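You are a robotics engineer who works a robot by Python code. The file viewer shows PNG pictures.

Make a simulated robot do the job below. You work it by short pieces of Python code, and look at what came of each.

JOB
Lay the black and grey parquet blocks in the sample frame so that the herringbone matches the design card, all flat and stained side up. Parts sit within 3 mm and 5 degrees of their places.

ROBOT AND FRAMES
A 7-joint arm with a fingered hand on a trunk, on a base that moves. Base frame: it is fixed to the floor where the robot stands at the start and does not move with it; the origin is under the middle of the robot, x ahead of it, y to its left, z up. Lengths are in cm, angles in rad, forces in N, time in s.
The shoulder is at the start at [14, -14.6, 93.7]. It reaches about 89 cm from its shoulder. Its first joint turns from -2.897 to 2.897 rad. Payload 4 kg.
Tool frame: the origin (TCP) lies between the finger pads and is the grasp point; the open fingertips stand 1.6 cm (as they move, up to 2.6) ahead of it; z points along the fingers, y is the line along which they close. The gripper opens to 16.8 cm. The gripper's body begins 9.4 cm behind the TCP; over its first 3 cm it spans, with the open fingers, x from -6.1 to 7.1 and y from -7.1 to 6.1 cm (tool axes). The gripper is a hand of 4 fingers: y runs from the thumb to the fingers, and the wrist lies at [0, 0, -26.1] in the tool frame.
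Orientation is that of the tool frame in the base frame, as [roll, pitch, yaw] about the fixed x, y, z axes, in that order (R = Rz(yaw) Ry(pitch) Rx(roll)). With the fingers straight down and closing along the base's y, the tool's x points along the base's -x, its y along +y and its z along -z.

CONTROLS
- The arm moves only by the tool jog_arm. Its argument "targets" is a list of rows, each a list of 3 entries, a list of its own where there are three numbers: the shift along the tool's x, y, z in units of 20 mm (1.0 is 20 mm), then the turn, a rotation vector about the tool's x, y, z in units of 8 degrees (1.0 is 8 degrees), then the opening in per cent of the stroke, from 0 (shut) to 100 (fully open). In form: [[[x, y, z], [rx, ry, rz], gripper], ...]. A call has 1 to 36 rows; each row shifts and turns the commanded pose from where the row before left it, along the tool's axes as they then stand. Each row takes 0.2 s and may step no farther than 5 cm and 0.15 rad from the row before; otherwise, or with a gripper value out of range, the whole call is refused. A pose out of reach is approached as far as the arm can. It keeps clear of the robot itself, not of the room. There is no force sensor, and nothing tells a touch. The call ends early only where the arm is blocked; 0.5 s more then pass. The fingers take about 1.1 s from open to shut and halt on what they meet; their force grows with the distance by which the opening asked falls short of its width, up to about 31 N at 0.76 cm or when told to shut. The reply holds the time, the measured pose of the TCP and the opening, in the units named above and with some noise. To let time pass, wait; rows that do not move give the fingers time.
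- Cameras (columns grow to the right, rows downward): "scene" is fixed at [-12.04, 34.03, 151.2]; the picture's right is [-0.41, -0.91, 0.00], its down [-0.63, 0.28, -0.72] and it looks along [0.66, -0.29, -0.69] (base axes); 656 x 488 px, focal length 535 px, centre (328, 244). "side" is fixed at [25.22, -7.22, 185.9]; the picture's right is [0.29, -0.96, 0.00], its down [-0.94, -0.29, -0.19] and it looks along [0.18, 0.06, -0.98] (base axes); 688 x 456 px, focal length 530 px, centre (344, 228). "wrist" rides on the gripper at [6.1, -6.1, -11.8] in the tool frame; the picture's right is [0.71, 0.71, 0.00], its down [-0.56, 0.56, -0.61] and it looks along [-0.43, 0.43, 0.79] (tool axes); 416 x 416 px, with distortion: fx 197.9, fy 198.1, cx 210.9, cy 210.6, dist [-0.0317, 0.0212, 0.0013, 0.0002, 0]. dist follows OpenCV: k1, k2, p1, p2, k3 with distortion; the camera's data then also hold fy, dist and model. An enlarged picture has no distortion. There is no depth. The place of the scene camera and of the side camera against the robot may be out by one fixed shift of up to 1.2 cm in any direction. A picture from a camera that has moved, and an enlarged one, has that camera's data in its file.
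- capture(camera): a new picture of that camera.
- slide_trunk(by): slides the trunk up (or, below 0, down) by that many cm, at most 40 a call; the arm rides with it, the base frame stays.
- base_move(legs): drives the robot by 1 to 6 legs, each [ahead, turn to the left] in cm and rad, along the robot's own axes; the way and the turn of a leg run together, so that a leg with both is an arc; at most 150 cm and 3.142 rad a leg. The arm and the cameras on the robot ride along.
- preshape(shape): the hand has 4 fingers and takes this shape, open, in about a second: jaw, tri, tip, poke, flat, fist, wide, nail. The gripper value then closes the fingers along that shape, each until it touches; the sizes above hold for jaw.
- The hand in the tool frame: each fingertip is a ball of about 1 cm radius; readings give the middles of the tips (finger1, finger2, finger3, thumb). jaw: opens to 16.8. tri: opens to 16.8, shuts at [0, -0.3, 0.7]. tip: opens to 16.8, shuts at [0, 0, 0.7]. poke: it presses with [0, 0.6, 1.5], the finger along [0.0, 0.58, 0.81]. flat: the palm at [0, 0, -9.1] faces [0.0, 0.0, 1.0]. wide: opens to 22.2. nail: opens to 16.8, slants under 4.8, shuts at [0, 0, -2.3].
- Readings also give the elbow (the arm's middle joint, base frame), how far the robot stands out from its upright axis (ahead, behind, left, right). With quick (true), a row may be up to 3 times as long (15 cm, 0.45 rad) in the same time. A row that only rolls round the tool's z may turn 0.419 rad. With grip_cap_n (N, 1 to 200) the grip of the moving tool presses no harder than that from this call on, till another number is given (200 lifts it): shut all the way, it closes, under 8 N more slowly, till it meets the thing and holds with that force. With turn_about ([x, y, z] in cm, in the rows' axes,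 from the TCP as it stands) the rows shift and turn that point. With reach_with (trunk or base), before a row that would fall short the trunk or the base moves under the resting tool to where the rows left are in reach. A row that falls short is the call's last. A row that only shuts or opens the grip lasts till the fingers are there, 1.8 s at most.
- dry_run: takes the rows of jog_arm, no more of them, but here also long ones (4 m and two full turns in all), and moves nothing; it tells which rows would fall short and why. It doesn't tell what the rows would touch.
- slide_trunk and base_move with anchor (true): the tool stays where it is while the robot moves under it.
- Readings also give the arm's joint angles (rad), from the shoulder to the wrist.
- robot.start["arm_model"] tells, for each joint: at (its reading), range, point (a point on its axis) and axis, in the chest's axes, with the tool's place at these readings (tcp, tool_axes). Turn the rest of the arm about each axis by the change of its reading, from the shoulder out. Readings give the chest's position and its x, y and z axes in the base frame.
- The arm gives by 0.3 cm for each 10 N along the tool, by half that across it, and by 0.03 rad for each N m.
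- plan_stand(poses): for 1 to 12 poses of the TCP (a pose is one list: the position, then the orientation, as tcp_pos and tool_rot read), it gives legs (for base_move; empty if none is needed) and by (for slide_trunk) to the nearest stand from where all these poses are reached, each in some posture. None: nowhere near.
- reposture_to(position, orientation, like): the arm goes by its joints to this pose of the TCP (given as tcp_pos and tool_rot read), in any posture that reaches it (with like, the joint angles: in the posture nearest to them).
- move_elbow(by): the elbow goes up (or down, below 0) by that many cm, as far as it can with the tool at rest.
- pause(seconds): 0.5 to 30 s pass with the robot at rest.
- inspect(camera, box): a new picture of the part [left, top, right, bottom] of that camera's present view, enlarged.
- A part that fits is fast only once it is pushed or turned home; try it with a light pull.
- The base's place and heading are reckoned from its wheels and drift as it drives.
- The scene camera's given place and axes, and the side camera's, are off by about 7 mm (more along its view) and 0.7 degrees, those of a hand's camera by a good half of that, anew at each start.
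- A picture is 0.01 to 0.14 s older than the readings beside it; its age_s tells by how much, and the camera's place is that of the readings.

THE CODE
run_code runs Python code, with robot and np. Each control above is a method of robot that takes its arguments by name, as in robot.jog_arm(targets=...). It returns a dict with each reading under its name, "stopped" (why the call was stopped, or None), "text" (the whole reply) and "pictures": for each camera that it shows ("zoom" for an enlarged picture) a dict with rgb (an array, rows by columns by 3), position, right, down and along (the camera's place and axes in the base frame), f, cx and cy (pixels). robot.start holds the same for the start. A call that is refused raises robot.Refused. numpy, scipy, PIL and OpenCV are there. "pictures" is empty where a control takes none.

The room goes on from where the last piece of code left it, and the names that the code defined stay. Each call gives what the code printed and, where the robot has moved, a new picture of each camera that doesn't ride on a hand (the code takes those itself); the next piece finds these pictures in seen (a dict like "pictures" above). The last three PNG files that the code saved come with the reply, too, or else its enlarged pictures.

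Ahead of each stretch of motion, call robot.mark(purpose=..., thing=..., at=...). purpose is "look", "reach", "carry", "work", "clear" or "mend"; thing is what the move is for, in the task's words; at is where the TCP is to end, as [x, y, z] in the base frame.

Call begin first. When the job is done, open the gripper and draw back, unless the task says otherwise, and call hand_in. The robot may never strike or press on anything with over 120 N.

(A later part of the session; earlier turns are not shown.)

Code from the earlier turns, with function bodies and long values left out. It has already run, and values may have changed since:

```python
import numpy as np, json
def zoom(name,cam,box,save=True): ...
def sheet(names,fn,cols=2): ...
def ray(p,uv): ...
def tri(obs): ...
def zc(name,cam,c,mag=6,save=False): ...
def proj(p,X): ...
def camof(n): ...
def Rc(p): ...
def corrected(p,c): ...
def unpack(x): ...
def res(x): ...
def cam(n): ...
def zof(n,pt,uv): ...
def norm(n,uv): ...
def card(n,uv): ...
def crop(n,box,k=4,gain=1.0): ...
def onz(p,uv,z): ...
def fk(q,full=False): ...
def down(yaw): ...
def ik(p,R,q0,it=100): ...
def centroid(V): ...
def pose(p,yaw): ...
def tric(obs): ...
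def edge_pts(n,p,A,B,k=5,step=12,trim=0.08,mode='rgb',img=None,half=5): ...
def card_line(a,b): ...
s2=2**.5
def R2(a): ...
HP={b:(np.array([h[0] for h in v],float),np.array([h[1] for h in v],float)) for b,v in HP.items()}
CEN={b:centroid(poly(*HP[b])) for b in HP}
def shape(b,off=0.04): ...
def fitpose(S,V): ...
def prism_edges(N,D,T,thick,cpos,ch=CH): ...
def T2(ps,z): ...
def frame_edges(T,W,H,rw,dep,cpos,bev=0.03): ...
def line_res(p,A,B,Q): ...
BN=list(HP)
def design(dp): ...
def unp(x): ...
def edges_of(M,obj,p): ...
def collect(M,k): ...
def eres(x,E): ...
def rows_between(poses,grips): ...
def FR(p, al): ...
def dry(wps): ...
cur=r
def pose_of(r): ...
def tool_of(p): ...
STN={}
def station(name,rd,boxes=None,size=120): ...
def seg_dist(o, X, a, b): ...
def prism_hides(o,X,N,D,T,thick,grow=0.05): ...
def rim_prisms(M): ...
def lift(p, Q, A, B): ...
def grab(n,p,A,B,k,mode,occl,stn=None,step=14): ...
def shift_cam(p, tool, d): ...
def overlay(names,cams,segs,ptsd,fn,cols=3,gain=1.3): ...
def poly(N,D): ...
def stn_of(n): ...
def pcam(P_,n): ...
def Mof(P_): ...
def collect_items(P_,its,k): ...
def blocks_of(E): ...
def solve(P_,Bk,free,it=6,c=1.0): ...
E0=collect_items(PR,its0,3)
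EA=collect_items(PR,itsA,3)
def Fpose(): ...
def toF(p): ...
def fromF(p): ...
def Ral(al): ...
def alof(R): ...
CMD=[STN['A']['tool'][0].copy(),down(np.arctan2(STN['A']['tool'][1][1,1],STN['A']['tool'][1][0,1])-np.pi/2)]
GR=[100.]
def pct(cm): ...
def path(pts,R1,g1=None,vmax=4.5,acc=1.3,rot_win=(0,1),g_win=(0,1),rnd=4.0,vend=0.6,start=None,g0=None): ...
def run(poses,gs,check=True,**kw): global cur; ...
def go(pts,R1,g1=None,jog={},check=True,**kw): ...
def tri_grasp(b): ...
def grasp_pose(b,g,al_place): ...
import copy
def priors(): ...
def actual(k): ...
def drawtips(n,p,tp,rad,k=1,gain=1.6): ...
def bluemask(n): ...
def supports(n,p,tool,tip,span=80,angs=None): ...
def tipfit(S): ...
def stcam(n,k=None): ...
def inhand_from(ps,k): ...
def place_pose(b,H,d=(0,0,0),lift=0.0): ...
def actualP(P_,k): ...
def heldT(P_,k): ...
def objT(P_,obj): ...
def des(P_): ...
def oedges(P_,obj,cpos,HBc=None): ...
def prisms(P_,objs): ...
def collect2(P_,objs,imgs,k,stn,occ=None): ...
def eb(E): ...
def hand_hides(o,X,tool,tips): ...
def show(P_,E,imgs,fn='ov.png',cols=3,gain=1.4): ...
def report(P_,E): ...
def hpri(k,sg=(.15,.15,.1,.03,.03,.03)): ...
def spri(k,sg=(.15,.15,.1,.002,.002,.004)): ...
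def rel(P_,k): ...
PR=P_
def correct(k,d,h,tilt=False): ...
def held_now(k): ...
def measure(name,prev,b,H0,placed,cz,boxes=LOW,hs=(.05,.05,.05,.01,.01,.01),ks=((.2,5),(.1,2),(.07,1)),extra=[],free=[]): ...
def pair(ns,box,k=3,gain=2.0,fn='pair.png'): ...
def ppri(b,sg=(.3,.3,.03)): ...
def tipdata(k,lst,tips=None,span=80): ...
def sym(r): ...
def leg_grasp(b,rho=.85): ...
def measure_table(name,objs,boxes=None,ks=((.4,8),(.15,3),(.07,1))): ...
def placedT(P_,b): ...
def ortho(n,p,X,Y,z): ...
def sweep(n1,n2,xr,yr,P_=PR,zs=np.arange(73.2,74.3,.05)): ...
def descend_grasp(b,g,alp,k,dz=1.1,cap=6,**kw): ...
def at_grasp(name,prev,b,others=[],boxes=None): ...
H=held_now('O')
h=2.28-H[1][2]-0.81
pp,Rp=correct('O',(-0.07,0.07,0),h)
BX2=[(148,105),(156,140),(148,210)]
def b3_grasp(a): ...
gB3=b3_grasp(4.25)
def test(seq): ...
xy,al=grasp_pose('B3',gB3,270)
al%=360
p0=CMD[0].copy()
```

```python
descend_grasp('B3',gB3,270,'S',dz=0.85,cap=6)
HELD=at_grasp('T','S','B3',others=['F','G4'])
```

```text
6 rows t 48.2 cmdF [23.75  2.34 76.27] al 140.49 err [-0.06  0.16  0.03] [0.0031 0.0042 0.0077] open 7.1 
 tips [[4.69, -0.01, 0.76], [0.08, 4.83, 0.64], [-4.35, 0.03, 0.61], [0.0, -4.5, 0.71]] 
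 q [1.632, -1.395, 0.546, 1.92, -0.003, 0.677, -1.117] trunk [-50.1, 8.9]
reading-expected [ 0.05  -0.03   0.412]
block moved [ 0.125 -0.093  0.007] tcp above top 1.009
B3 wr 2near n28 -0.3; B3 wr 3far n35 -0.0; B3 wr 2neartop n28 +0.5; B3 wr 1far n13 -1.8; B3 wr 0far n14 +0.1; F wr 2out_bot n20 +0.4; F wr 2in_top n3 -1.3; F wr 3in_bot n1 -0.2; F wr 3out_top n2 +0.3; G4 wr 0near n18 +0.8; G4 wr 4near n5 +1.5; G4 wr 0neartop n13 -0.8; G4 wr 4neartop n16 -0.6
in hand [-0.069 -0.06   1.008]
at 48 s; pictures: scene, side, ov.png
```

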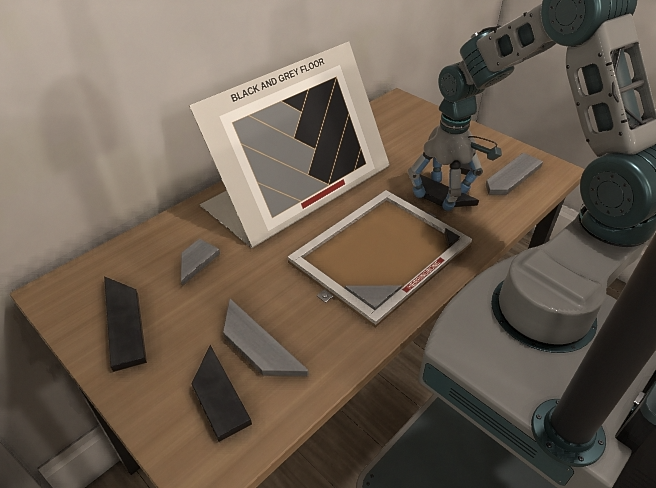

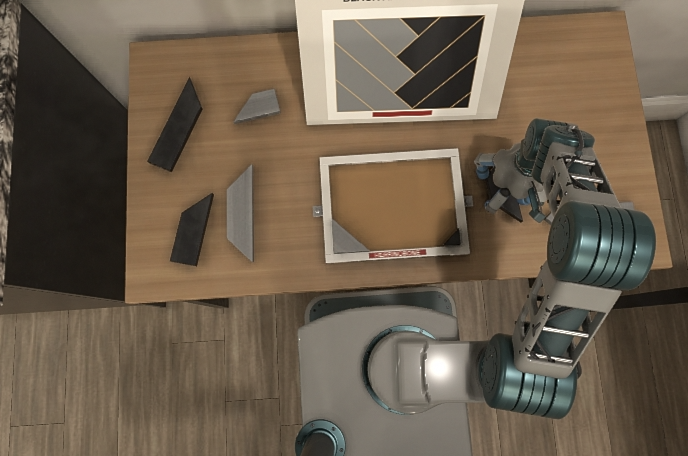

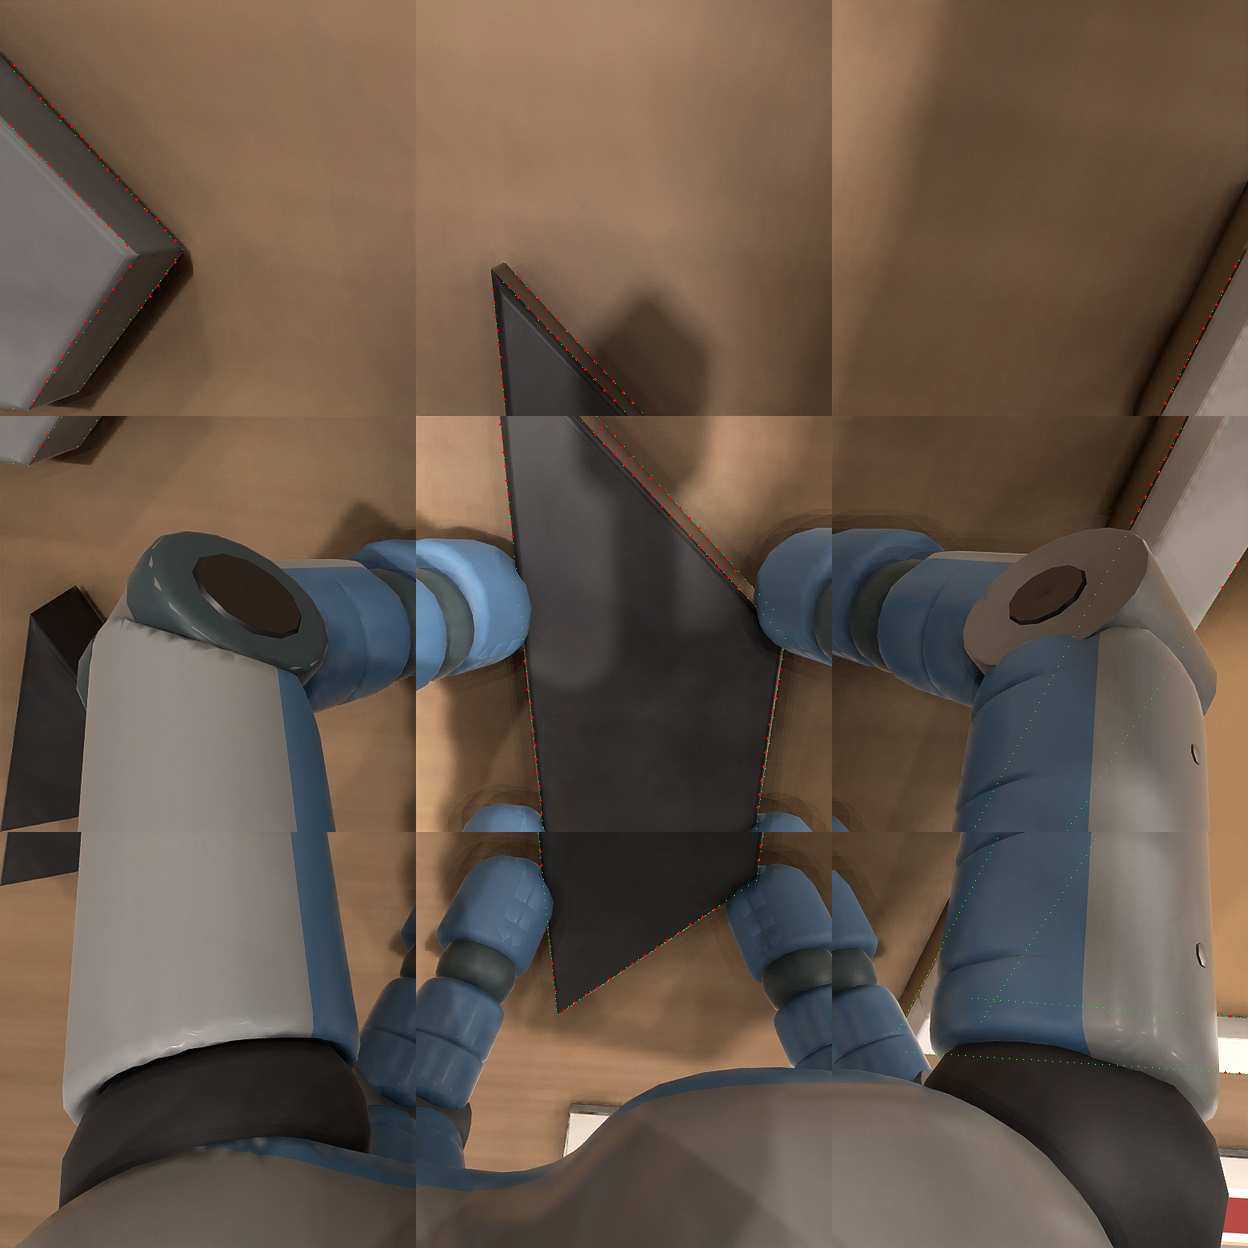

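```python
pp,Rp=place_pose('B3',HELD,(-0.08,0.08,0),lift=2.2)
robot.mark(purpose='carry',thing='black trapezoid block',at=(pp-[0,0,1.6]).round(1).tolist())
go([CMD[0]+[0,0,1.5]],CMD[1],vmax=1.0,acc=.6,vend=.5)
def inhand(name,prev,b,H0,boxes=[(148,0),(148,105),(148,210)],hs=(.2,.2,.2,.03,.03,.03)):
    station(name,cur,boxes);PR['st'+name]=PR['st'+prev].copy();STN[name].update(held=b,H0=H0,cmd=(CMD[0].copy(),CMD[1].copy()));PR['h'+name]=np.zeros(6)
    for k,c in ((.3,6),(.12,2),(.07,1)):
        E=collect2(PR,['h'+name],STN[name]['tiles'],k,name);sd=solve(PR,eb(E)+hpri(name,hs),['h'+name],c=c)
    STN[name]['E']=E;print('in hand change',PR['h'+name].round(3),sd['h'+name].round(3));report(PR,E);show(PR,E,STN[name]['tiles']);return held_now(name)
H2=inhand('U','T','B3',HELD)
pair(['wT_7','wU_2'],(60,0,416,220),2,1.8)
```

```text
3 rows t 49.3 cmdF [23.75  2.34 77.77] al 140.49 err [-0.21  0.12  0.06] [0.0031 0.0042 0.0077] open 7.1 
 tips [[4.69, -0.01, 0.76], [0.08, 4.83, 0.64], [-4.35, 0.03, 0.61], [0.0, -4.5, 0.71]] 
 q [1.63, -1.393, 0.506, 1.925, -0.003, 0.712, -1.117] trunk [-50.1, 8.9]
in hand change [-0.023 -0.02   0.108 -0.029  0.001 -0.004] [0.006 0.005 0.015 0.005 0.003 0.001]
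hU wr 2near n28 -0.0; hU wr 3far n35 +0.0; hU wr 2neartop n28 +0.2; hU wr 1far n13 -0.2; hU wr 0far n14 +0.0
at 49 s; pictures: scene, side, ov.png, pair.png
```

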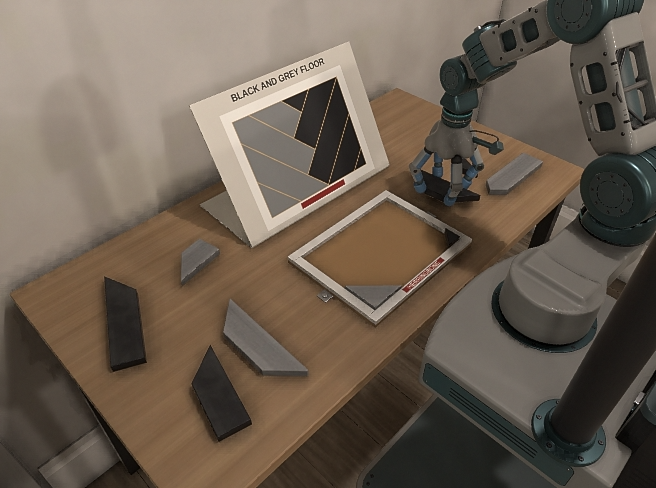

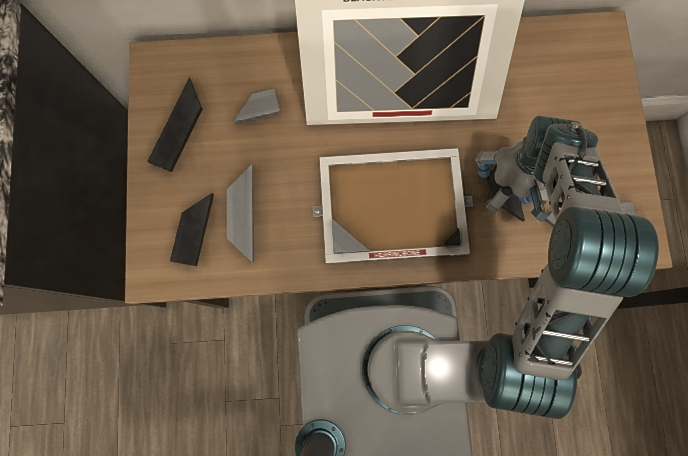

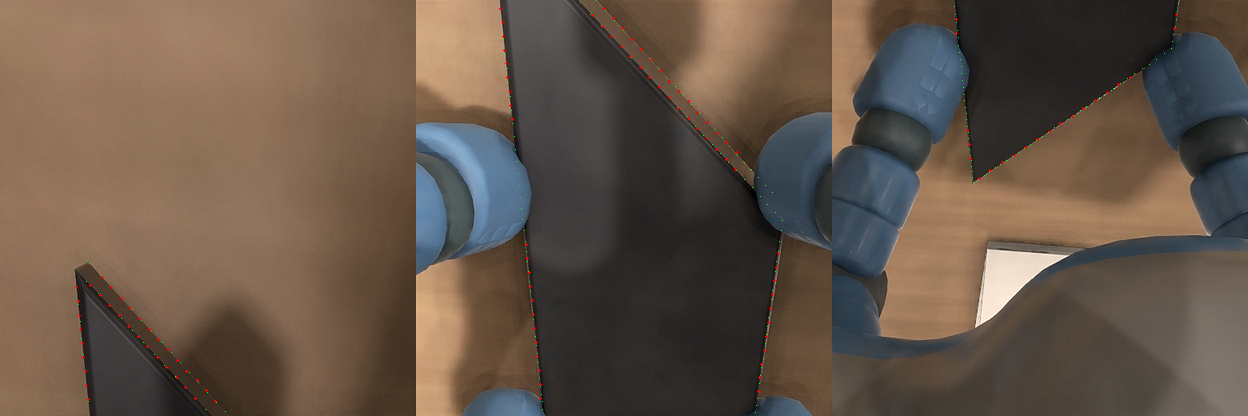

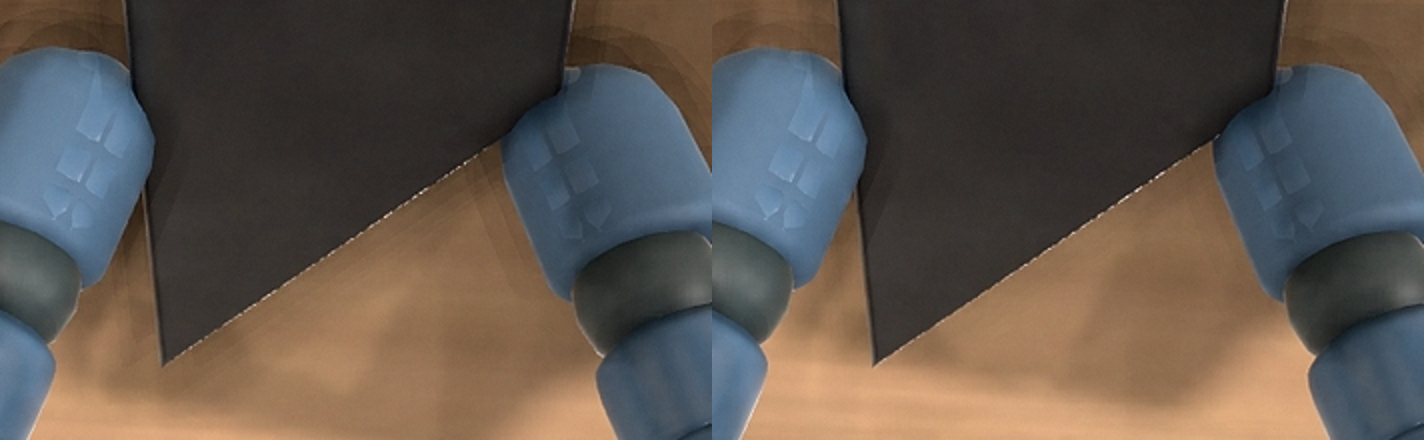

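```python
print(toF(pp),alof(Rp))
go([CMD[0]+[0,0,3],pp+[0,0,1.5],pp],Rp,rot_win=(0.08,.92),rnd=2.5)
# per-edge size corrections for each block, learnt while it lies on the table
for b in BN: PR['e'+b]=np.zeros(len(HP[b][0]))
_des0=des
def des(P_):
    d=_des0(P_);return {b:(d[b][0],d[b][1]+P_['e'+b]) for b in d}
_eb0=eb
def eb(E):
    return [(deps+(['e'+objT(PR,e[0])[0]] if e[0]!='F' else []),f,r) for (deps,f,r),e in zip(_eb0(E),E)]
def epri(b): return [(['e'+b],lambda P_:P_['e'+b]/.015,False)]
Eo=[e for e in E0+EA+STN['S']['E'] if e[0]=='B3' or e[1].startswith('wS')]
sd=solve(PR,eb(Eo)+epri('B3')+spri('S'),['B3','eB3','stS']);print(PR['eB3'].round(3),sd['eB3'].round(3));report(PR,Eo)
def inhand_T(name,b):
    P_=copy.deepcopy(PR);s0=PR['st'+name].copy();E=STN[name]['E']
    solve(P_,eb(E)+[(['st'+name],lambda P_:(P_['st'+name]-s0)/np.array([.05,.05,.05,.0015,.0015,.002]),False)],[b,'st'+name],c=3)
    solve(P_,eb(E)+[(['st'+name],lambda P_:(P_['st'+name]-s0)/np.array([.05,.05,.05,.0015,.0015,.002]),False)],[b,'st'+name],c=1)
    PR['st'+name]=P_['st'+name];report(P_,E);return inhand_from(P_[b],name)
HELD=inhand_T('T','B3');print(HELD[1])
FULL=[(x,y) for y in (0,105,210) for x in (38,148,258)]
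PR['stU']=np.array([0,-.1,0.03,0.001,.002,0])
measure('V','U','B3',HELD,['G1','B5'],(fromF([8,-5,77]),5),boxes=FULL,hs=(.03,.03,.03,.004,.004,.005),ks=((.35,8),(.15,3),(.07,1)));
```

```text
[ 9.07613385 -5.50705799 79.40340744] 269.9929628882512
19 rows t 53.7 cmdF [ 9.08 -5.51 79.4 ] al 269.99 err [-0.08  0.2  -0.02] [-0.0013  0.0034 -0.0034] open 7.16 
 tips [[4.69, -0.01, 0.76], [0.08, 4.83, 0.64], [-4.37, -0.06, 0.7], [0.0, -4.5, 0.71]] 
 q [1.56, -1.78, 0.197, 2.327, 0.0, 0.621, -2.913] trunk [-50.1, 8.9]
[-0.    -0.025 -0.    -0.025] [0.013 0.009 0.013 0.009]
B3 si 0near n12 +0.6; B3 si 1near n9 +1.1; B3 si 2near n13 +0.2; B3 si 3far n27 +0.0; B3 sc 0near n9 +1.8; B3 sc 1near n9 +2.5; B3 sc 2near n14 +1.9; B3 sc 3far n27 +0.2; B3 wr 0far n33 -0.0; B3 wr 1near n5 +1.7; B3 wr 2near n36 -0.0; B3 wr 3far n60 -0.0; B3 wr 2far n13 +0.2; B3 wr 3near n22 -1.7; B3 wr 1far n18 -0.2; B3 wr 2neartop n29 +0.0; F wr 2in_top n18 -0.1; F wr 2out_bot n36 +0.7; G4 wr 0near n20 +0.7; G4 wr 3far n12 +0.1; G4 wr 0neartop n22 -0.4; G4 wr 4neartop n12 -0.8
B3 wr 2near n28 -0.2; B3 wr 3far n35 +0.0; B3 wr 2neartop n28 +0.6; B3 wr 1far n13 -0.2; B3 wr 0far n14 +0.1; F wr 2out_bot n20 +0.5; F wr 2in_top n3 -0.9; F wr 3in_bot n1 -0.4; F wr 3out_top n2 -0.1; G4 wr 0near n18 +0.9; G4 wr 4near n5 +1.7; G4 wr 0neartop n13 -0.8; G4 wr 4neartop n16 -0.3
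[-0.06539913 -0.09114352  0.98680433]
c_V 2664.4 -162.5 293.8 (488, 656, 3)
actual-cmd [-0.11   0.093 -0.117] [-0.0008  0.0016 -0.0012] st [-0.11   0.037 -0.037 -0.    -0.002  0.   ] sd [0.011 0.005 0.012 0.001 0.001 0.   ]
in hand [-0.002 -0.015 -0.034  0.001  0.004  0.002] [0.004 0.004 0.01  0.003 0.002 0.001]
B3 bottom offset [-0.202  0.054] turn -0.0027 bottom above floor [2.13 2.14 2.14 2.14]
F wr 2in_top n52 -0.0; F wr 2out_bot n25 +0.8; F wr 1out_top n17 +0.1; F wr 0in_bot n3 -0.6; F wr 0out_top n4 +0.1; F sc 1in_top n20 -0.0; F sc 1out_bot n12 -0.3; F sc 2in_bot n7 -0.4; F sc 2out_top n10 +0.1; F sc 3in_bot n10 +0.0; F sc 3out_top n9 -0.1; pB5 wr 0far n9 -1.2; pB5 sc 1far n2 -0.2; pB5 sc 2near n2 +1.8; hV wr 2near n27 +0.1; hV wr 3far n36 +0.0; hV wr 2neartop n28 -0.3; hV wr 1far n13 +0.5; hV wr 0far n14 +0.1; hV sc 0near n10 +0.1; hV sc 1far n5 +0.1; hV sc 2far n4 +0.1; hV sc 3near n6 +0.4; hV sc 0neartop n9 +0.1; hV sc 3neartop n4 +1.1
at 54 s; pictures: scene, side, ov.png, ov2.png
```

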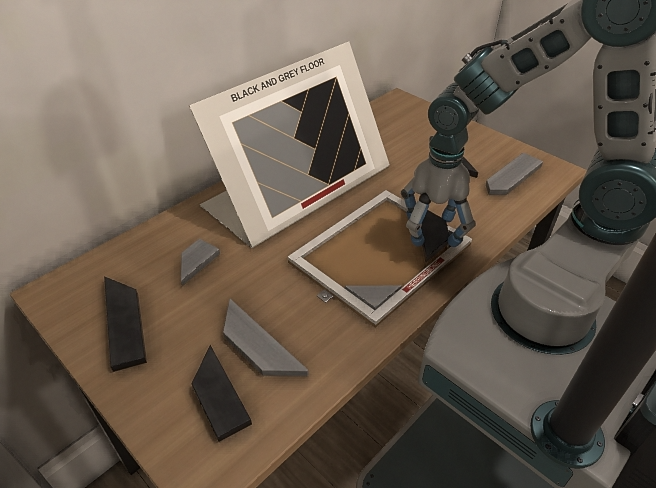

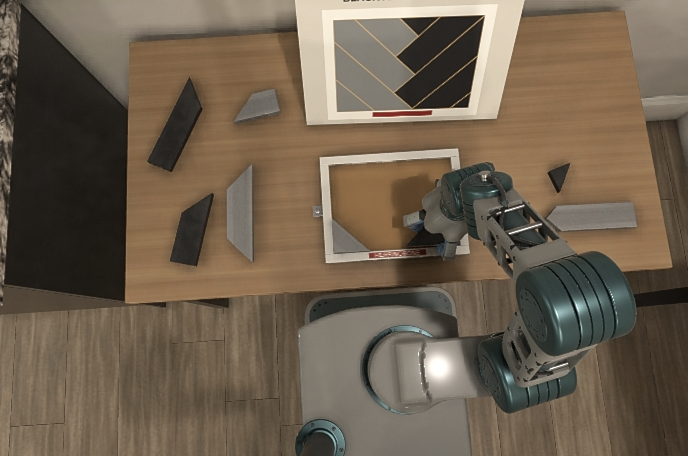

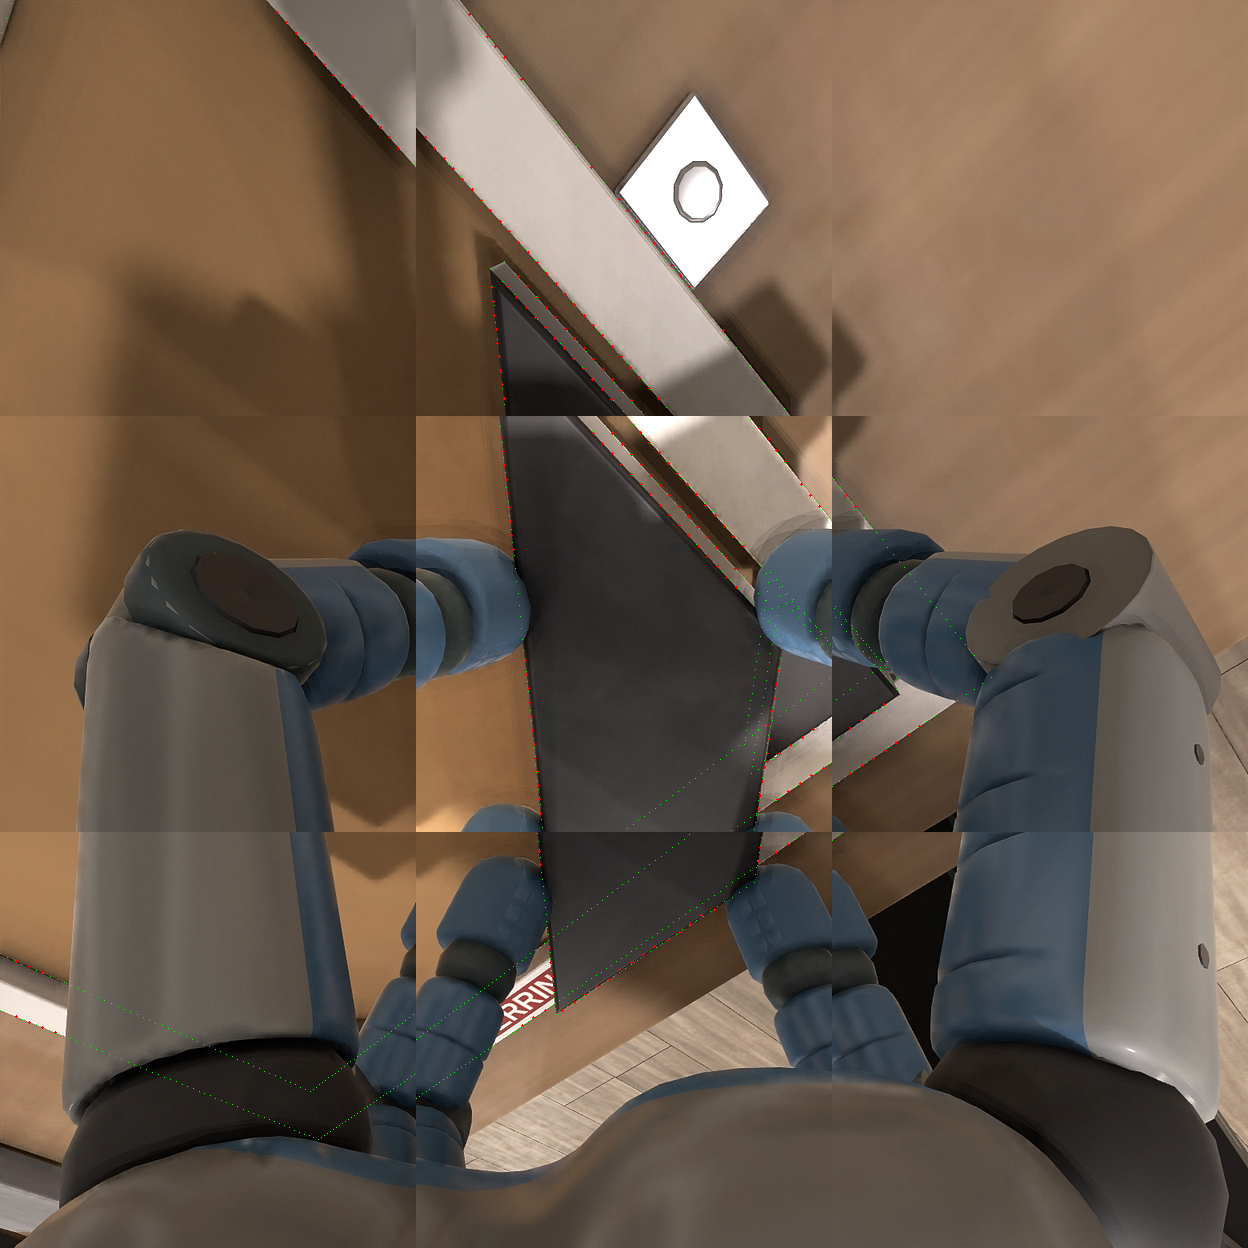

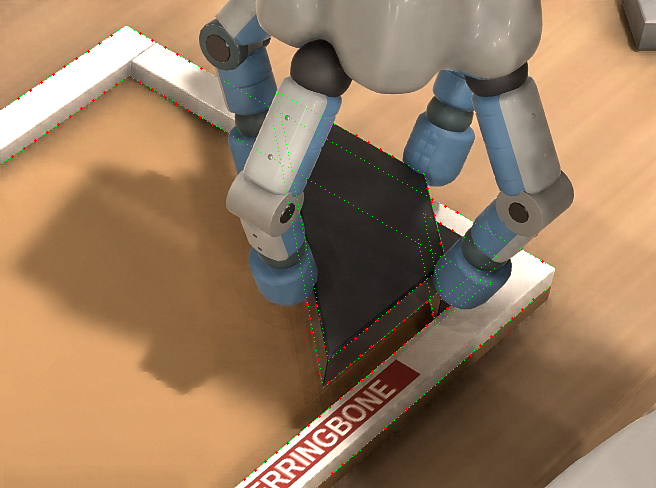

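```python
H=held_now('V')
pp,Rp=correct('V',(-0.04,0.04,0),0.75)
go([pp],Rp,vmax=.6,acc=.6,vend=.3)
B7=[(148,0),(148,105),(148,210),(38,0),(38,210),(258,105)]
measure('W','V','B3',H,['G1','B5'],(fromF([8,-5,77]),5),boxes=B7,hs=(.03,.03,.03,.004,.004,.005));
```

```text
B3 bottom offset [-0.202  0.054] turn -0.0027 bottom above floor [2.13 2.14 2.14 2.14]
4 rows t 55.0 cmdF [ 9.24 -5.52 78.01] al 270.15 err [-0.19  0.28  0.01] [-0.0007  0.0046  0.004 ] open 7.15 
 tips [[4.69, -0.01, 0.76], [0.08, 4.83, 0.64], [-4.37, -0.06, 0.7], [0.0, -4.5, 0.71]] 
 q [1.555, -1.77, 0.237, 2.337, -0.002, 0.572, -2.927] trunk [-50.1, 8.9]
c_W 2664.4 -162.5 293.8 (488, 656, 3)
actual-cmd [-0.175  0.091 -0.11 ] [ 0.0011 -0.      0.0034] st [-0.182 -0.039 -0.031  0.003 -0.005  0.   ] sd [0.011 0.005 0.011 0.001 0.001 0.   ]
in hand [ 0.008  0.018 -0.024  0.005  0.005 -0.001] [0.005 0.004 0.01  0.003 0.002 0.001]
B3 bottom offset [-0.049 -0.028] turn 0.0053 bottom above floor [0.72 0.76 0.8  0.85]
F wr 2in_top n55 -0.0; F wr 2out_bot n31 +0.5; F wr 1out_top n25 +0.2; F wr 0in_bot n3 -0.9; F wr 0out_top n3 -0.2; F sc 1in_top n18 +0.1; F sc 1out_bot n8 -0.1; F sc 2in_bot n6 -0.3; F sc 2out_top n11 +0.1; F sc 3in_bot n10 +0.0; F sc 3out_top n9 -0.1; pB5 wr 0far n13 -0.6; pB5 wr 1neartop n2 -0.4; pB5 sc 1far n3 -0.2; hW wr 2near n27 -0.1; hW wr 3far n36 -0.0; hW wr 2neartop n28 +0.0; hW wr 1far n13 +0.4; hW wr 0far n14 -0.2; hW sc 0near n10 +0.4; hW sc 1far n5 -1.6; hW sc 2far n4 +0.1; hW sc 3near n3 +1.2; hW sc 3neartop n2 +2.1
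at 55 s; pictures: scene, side, ov.png, ov2.png
```

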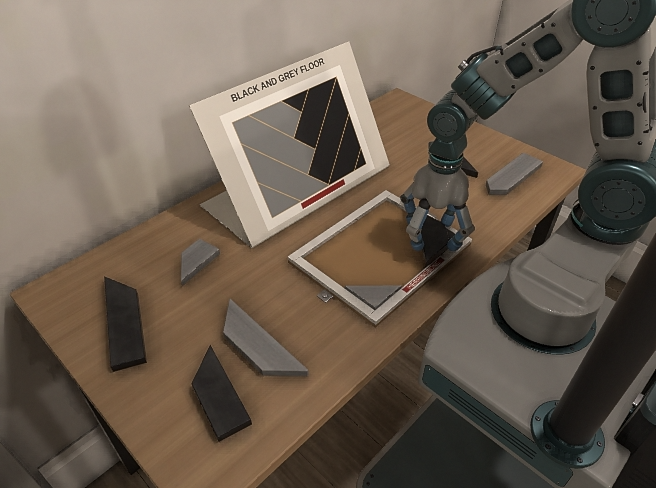

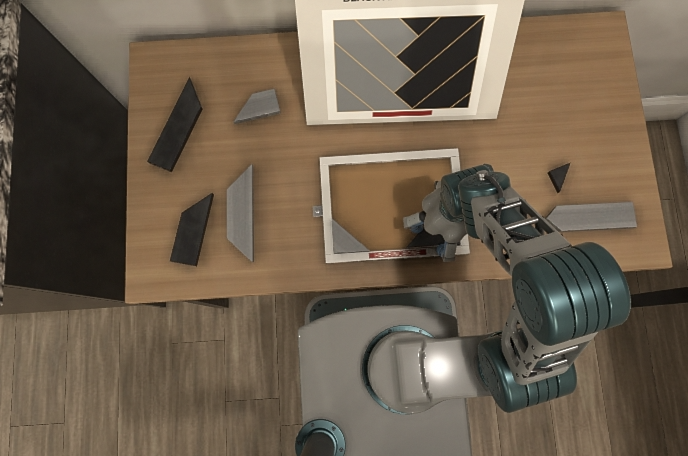

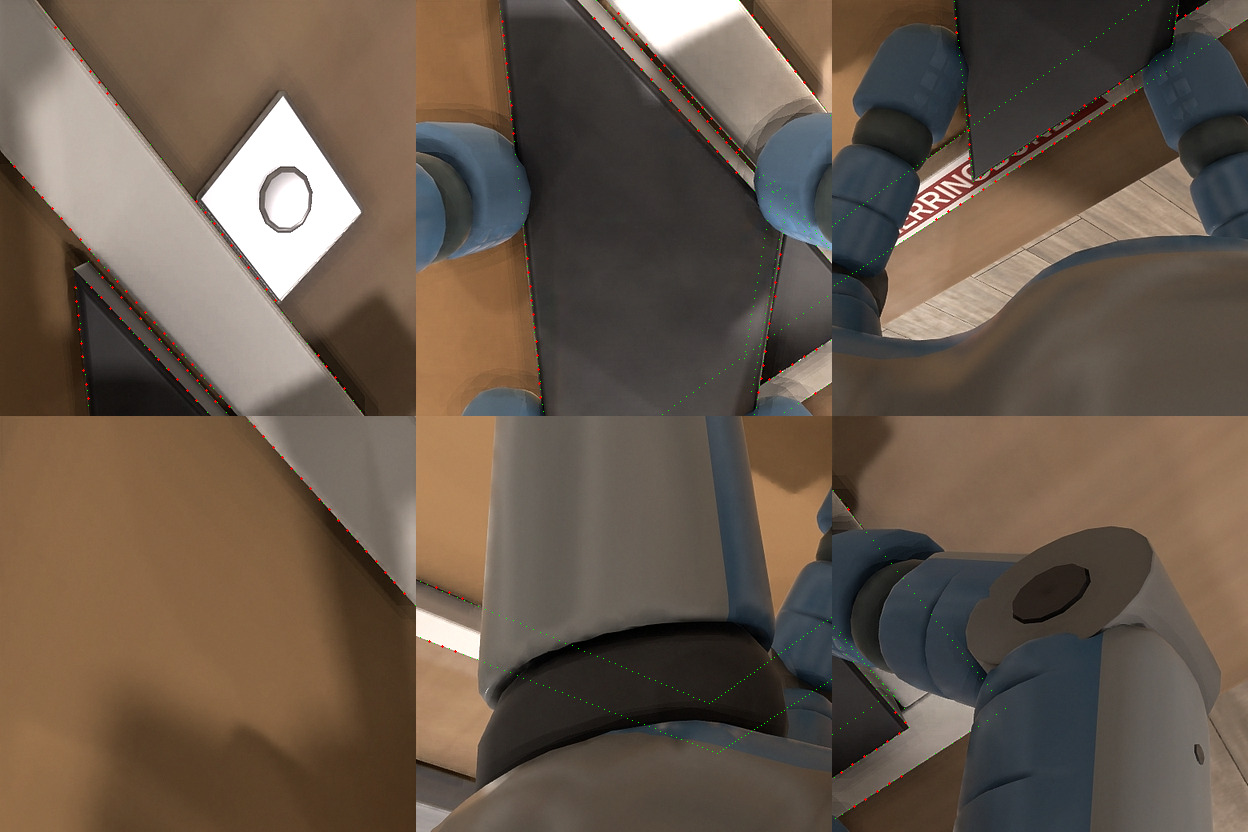

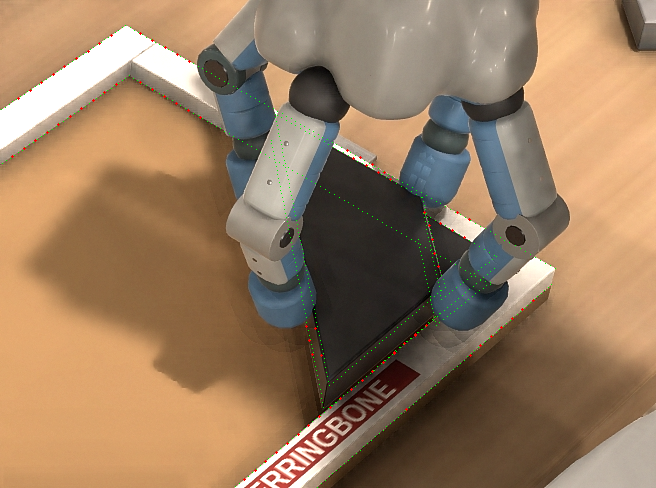

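```python
def release(op,thing):
    robot.mark(purpose='clear',thing=thing,at=CMD[0].round(1).tolist())
    run([tuple(CMD)]*3,[0,pct(op)],check=False,grip_cap_n=1)
release(2*(5.3-.95),'black trapezoid block')
PR['pB3']=np.array([-.03,0.,0.])
measure('X','W',None,None,['G1','B5','B3'],(fromF([8,-5,77]),5),boxes=B7,extra=ppri('B3',(.3,.3,.03)),free=['pB3'],ks=((.3,8),(.15,3),(.07,1)));print(PR['pB3'])
```

```text
2 rows t 56.2 cmdF [ 9.24 -5.52 78.01] al 270.15 err [-0.21  0.27  0.03] [-0.0007  0.0046  0.004 ] open 8.76 
 tips [[5.38, -0.04, 0.68], [0.03, 5.38, 0.73], [-5.3, 0.0, 0.68], [0.0, -5.31, 0.71]] 
 q [1.557, -1.77, 0.236, 2.337, -0.002, 0.572, -2.927] trunk [-50.1, 8.9]
c_X 2664.4 -162.5 293.8 (488, 656, 3)
actual-cmd [-0.059  0.118 -0.022] [-0.0011  0.0072  0.0046] st [-0.051 -0.007  0.039  0.001  0.002  0.002] sd [0.009 0.005 0.009 0.001 0.001 0.   ]
F wr 2in_top n61 -0.1; F wr 2out_bot n22 +1.0; F wr 1out_top n25 +0.1; F wr 1in_bot n3 -3.6; F wr 0in_bot n2 -0.1; F wr 0out_top n2 +0.8; F sc 1in_top n19 +0.2; F sc 1out_bot n4 +0.0; F sc 2in_bot n6 -0.3; F sc 2out_top n13 +0.1; F sc 3in_bot n10 +0.0; F sc 3out_top n9 -0.1; pB5 wr 0far n15 +0.1; pB5 wr 1neartop n11 -4.1; pB5 wr 2neartop n12 +1.4; pB5 sc 1far n3 +0.7; pB5 sc 2neartop n6 -0.2; pB3 wr 3far n46 -0.1; pB3 wr 2neartop n32 -0.3; pB3 wr 0far n17 -0.4; pB3 wr 1far n15 -0.0; pB3 sc 1far n6 +0.2; pB3 sc 2far n7 -0.3; pB3 sc 3near n6 -1.7; pB3 sc 0neartop n10 -0.7; pB3 sc 3neartop n5 -2.7
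[-0.07018813  0.05506053  0.00486202]
at 56 s; pictures: scene, side, ov.png, ov2.png
```

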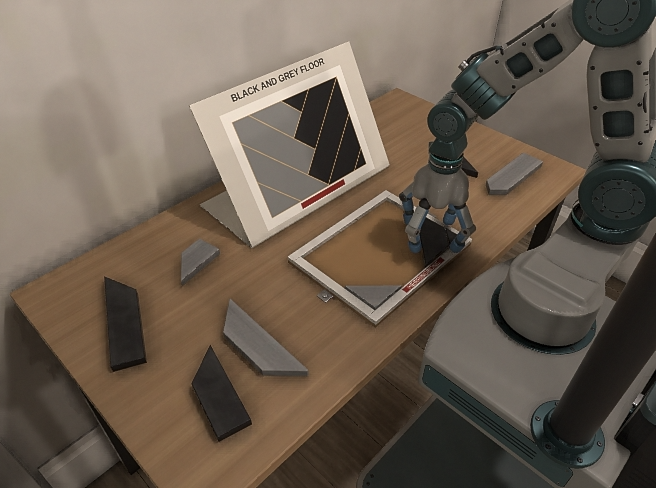

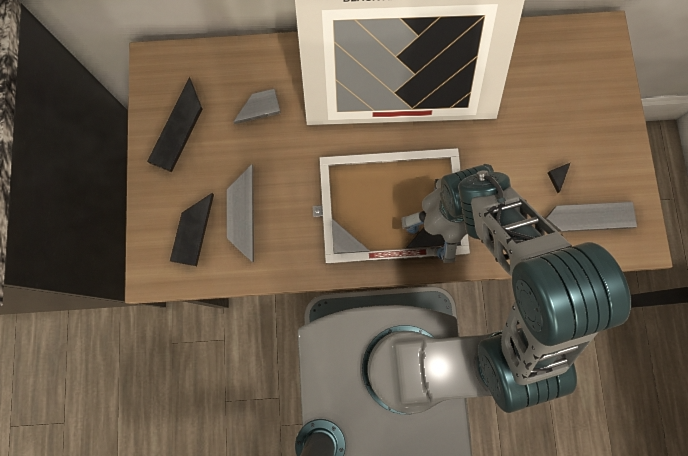

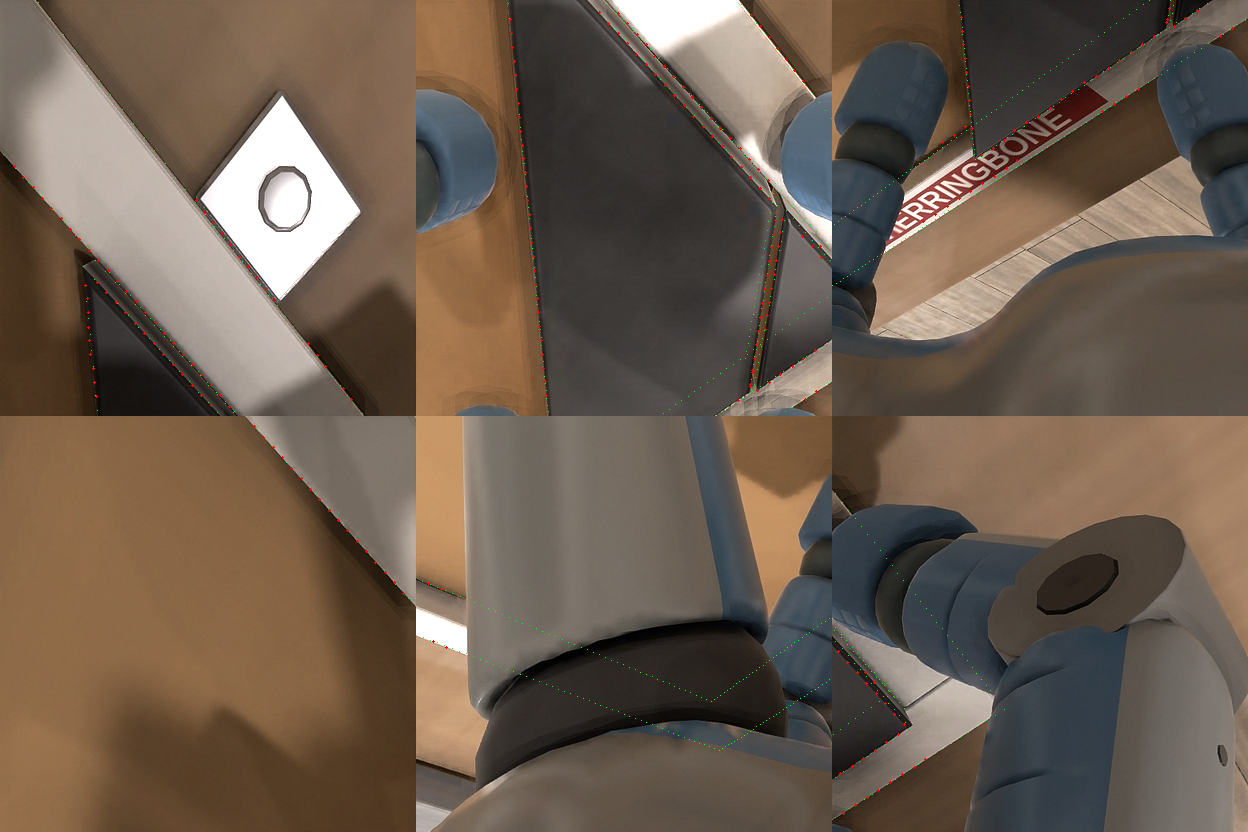

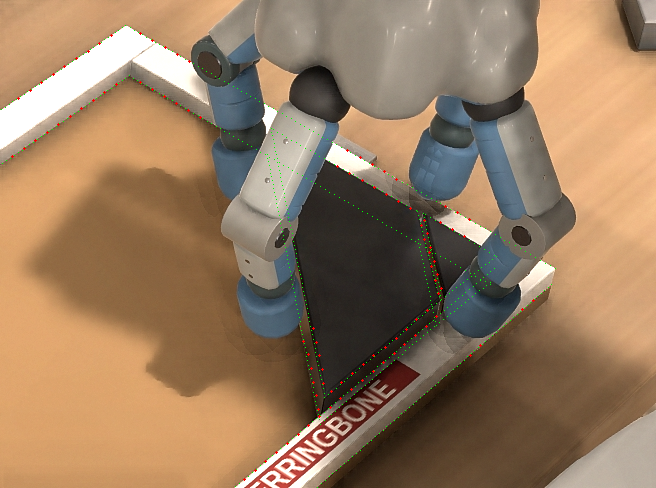

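```python
def face_pos(b,i):
    N,D=des(PR)[b];q=PR['p'+b];return N[i],D[i]+N[i]@(CEN[b]+q[:2])
n,dv=face_pos('B3',3);print(n,dv)
q=toF(actual('X')[0]);r=5.33+.3
zt_=PR['z'][2]+2.37;dz=(zt_-1.05)-(PR['z'][2]+.81-.07);reach=np.sqrt(1.15**2-dz**2)
mv=(dv-0.14-0.15)-(q[:2]@n+r/s2-reach);print(q,mv)
d=np.r_[R2(Fpose()[1])@(n*mv),0];dzv=np.array([0,0,zt_-q[2]])
robot.mark(purpose='work',thing='black trapezoid block',at=(CMD[0]+d+dzv).round(1).tolist())
p0=CMD[0].copy()
run([tuple(CMD)]+[(p0+d*f+dzv,CMD[1]) for f in (.4,.75,1)],[GR[0]]*3,check=False)
PR['pB3'][:]=0
measure('Y','X',None,None,['G1','B5','B3'],(fromF([8,-5,77]),5),boxes=B7,extra=ppri('B3',(.3,.3,.03))+ppri('B5',(.1,.1,.03)),free=['pB3','pB5'],ks=((.2,8),(.12,3),(.07,1)));print(PR['pB3'],PR['pB5'])
```

```text
[-0.70710678  0.70710678] -8.018640100530536
[ 9.10673988 -5.53435823 77.99228801] -0.9438058404935665
3 rows t 57.3 cmdF [ 9.91 -6.19 77.78] al 270.15 err [ 0.    0.28 -0.04] [0.0019 0.0035 0.004 ] open 8.8 
 tips [[5.38, -0.04, 0.68], [0.03, 5.38, 0.73], [-5.47, 0.04, 0.68], [0.0, -5.4, 0.74]] 
 q [1.574, -1.765, 0.229, 2.36, -0.002, 0.555, -2.948] trunk [-50.1, 8.9]
c_Y 2664.4 -162.5 293.8 (488, 656, 3)
actual-cmd [-0.058  0.138  0.001] [0.0009 0.0051 0.0028] st [-0.168 -0.011  0.115 -0.001  0.003 -0.   ] sd [0.012 0.007 0.011 0.001 0.001 0.001]
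F wr 2in_top n26 -0.0; F wr 2out_bot n31 +1.4; F wr 1out_top n34 +0.1; F wr 0in_bot n2 -0.4; F wr 0out_top n2 +0.5; F sc 1in_top n20 +0.3; F sc 1out_bot n2 +0.2; F sc 2in_bot n7 -0.4; F sc 2out_top n18 +0.2; F sc 3in_bot n10 +0.0; F sc 3out_top n9 -0.1; pB5 wr 0far n15 +0.1; pB5 wr 1neartop n11 +0.3; pB5 wr 2neartop n15 +0.4; pB5 sc 1far n5 +0.2; pB5 sc 0neartop n3 +1.1; pB5 sc 2neartop n6 +0.1; pB3 wr 3far n33 -0.1; pB3 wr 2neartop n32 -0.5; pB3 wr 0far n17 -0.8; pB3 wr 1far n15 +1.5; pB3 sc 1far n6 +0.9; pB3 sc 2far n5 -0.3; pB3 sc 3near n5 -1.5; pB3 sc 0neartop n10 +0.5; pB3 sc 3neartop n3 -3.0
[ 0.01870281 -0.04567809 -0.00010239] [ 0.01273089 -0.00398816 -0.00103734]
at 57 s; pictures: scene, side, ov.png, ov2.png
```

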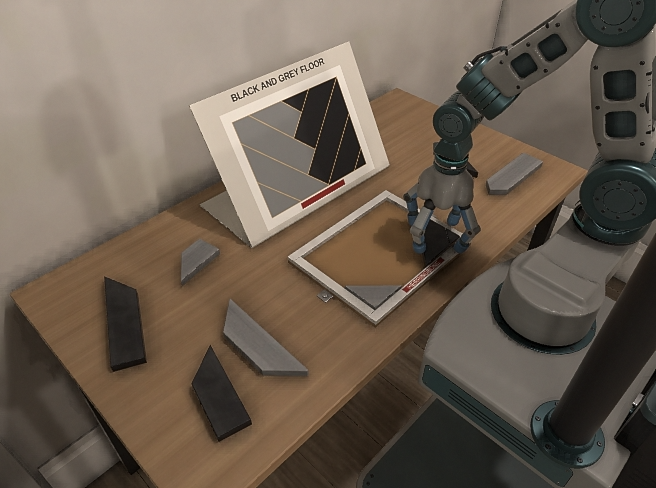

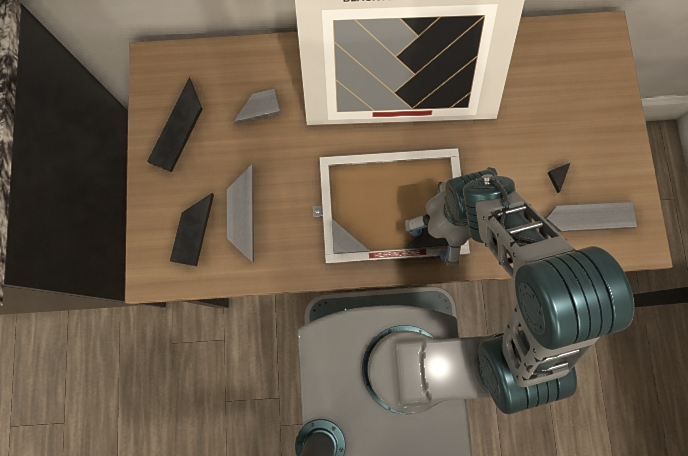

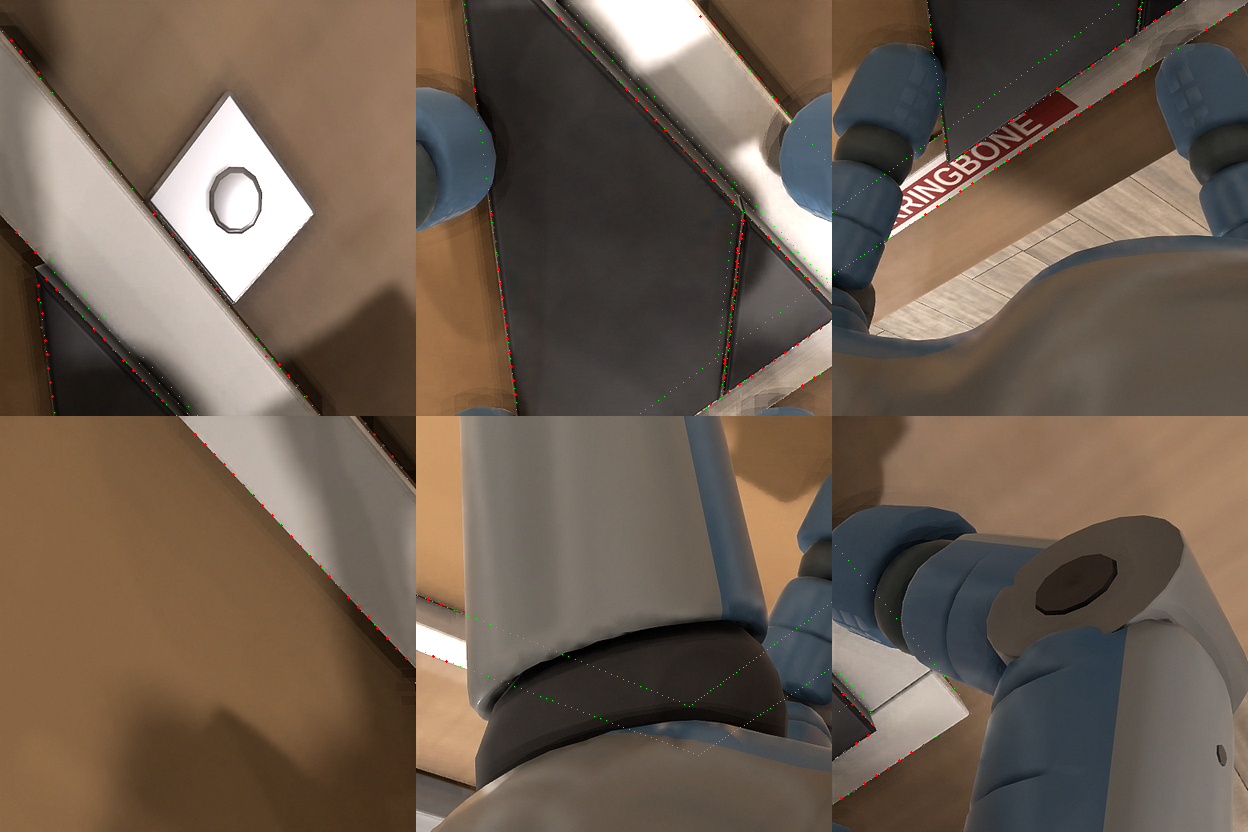

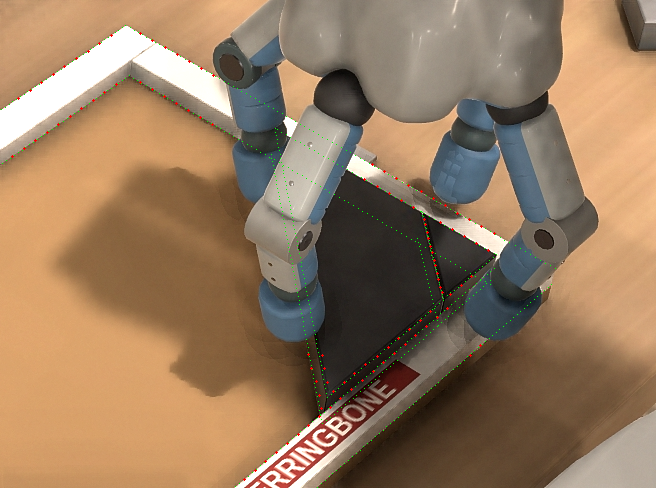

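```python
def pdist(V,p):
    A=V;B=np.roll(V,-1,0);t=np.clip(((p-A)*(B-A)).sum(1)/((B-A)**2).sum(1),0,1);return np.linalg.norm(A+(B-A)*t[:,None]-p,axis=1).min()
def wpoly(b): return poly(*des(PR)[b])@R2(PR[b][2]).T+PR[b][:2]
def mid_grasp(b,i,j,shift=0):
    N,D=des(PR)[b];ax=np.array([-N[i][1],N[i][0]]);return N[i]*(D[i]-D[j])/2+ax*shift
def clear(b,g,alp,r,others):
    xy,al=grasp_pose(b,g,alp);out=[]
    for k in range(4):
        c=xy+R2(Fpose()[1]+np.radians(al+90*k))@[r+.3,0]
        out.append((round(pdist(wpoly(b),c)-1.22,2),round(min(pdist(wpoly(o),c) for o in others)-1.25,2)))
    print(b,toF(xy).round(1),round(al%360,1),np.array(out).tolist())
gG2=mid_grasp('G2',3,1);clear('G2',gG2,180,5.9,['B2','B1','G3'])
xy,al=grasp_pose('G2',gG2,180)
robot.mark(purpose='reach',thing='grey trapezoid block',at=np.r_[xy,76.3].round(1).tolist())
p0=CMD[0].copy()
go([p0+[0,0,4.5],np.r_[xy,82.3],np.r_[xy,79.5]],Ral(al),pct(2*(5.85-.95)),g_win=(.2,.8),rot_win=(.1,.95),rnd=3)
measure_table('Z',['G2','B2','B1','G3'])
```

```text
G2 [-32.7   0.4] 133.7 [[0.43, 0.21], [0.43, 2.14], [0.43, 10.7], [0.43, 8.95]]
20 rows t 61.7 cmdF [-32.72   0.41  79.5 ] al 133.71 err [-0.13  0.24  0.14] [-0.0028  0.0002 -0.0049] open 9.7 
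 tips [[5.81, 0.01, 0.7], [-0.01, 5.78, 0.65], [-5.78, 0.0, 0.78], [-0.03, -5.81, 0.75]] 
 q [0.75, -1.85, 0.803, 1.297, -0.003, 1.044, 0.347] trunk [-50.1, 8.9]
actual-cmd [-0.109  0.168  0.065] [-0.0019 -0.0004 -0.002 ] st [-0.137  0.02   0.16   0.003 -0.    -0.001] sd [0.007 0.006 0.007 0.001 0.001 0.   ]
G2 wr 2near n30 -1.8; G2 wr 3far n58 +0.1; G2 wr 1far n27 +0.3; G2 wr 0far n13 -0.1; B2 wr 0far n2 +0.1; B2 wr 1near n40 +0.3; B2 wr 1neartop n41 -0.7; B2 wr 2far n12 -0.1; B2 wr 3far n2 -0.2
at 62 s; pictures: scene, side, ov.png
```

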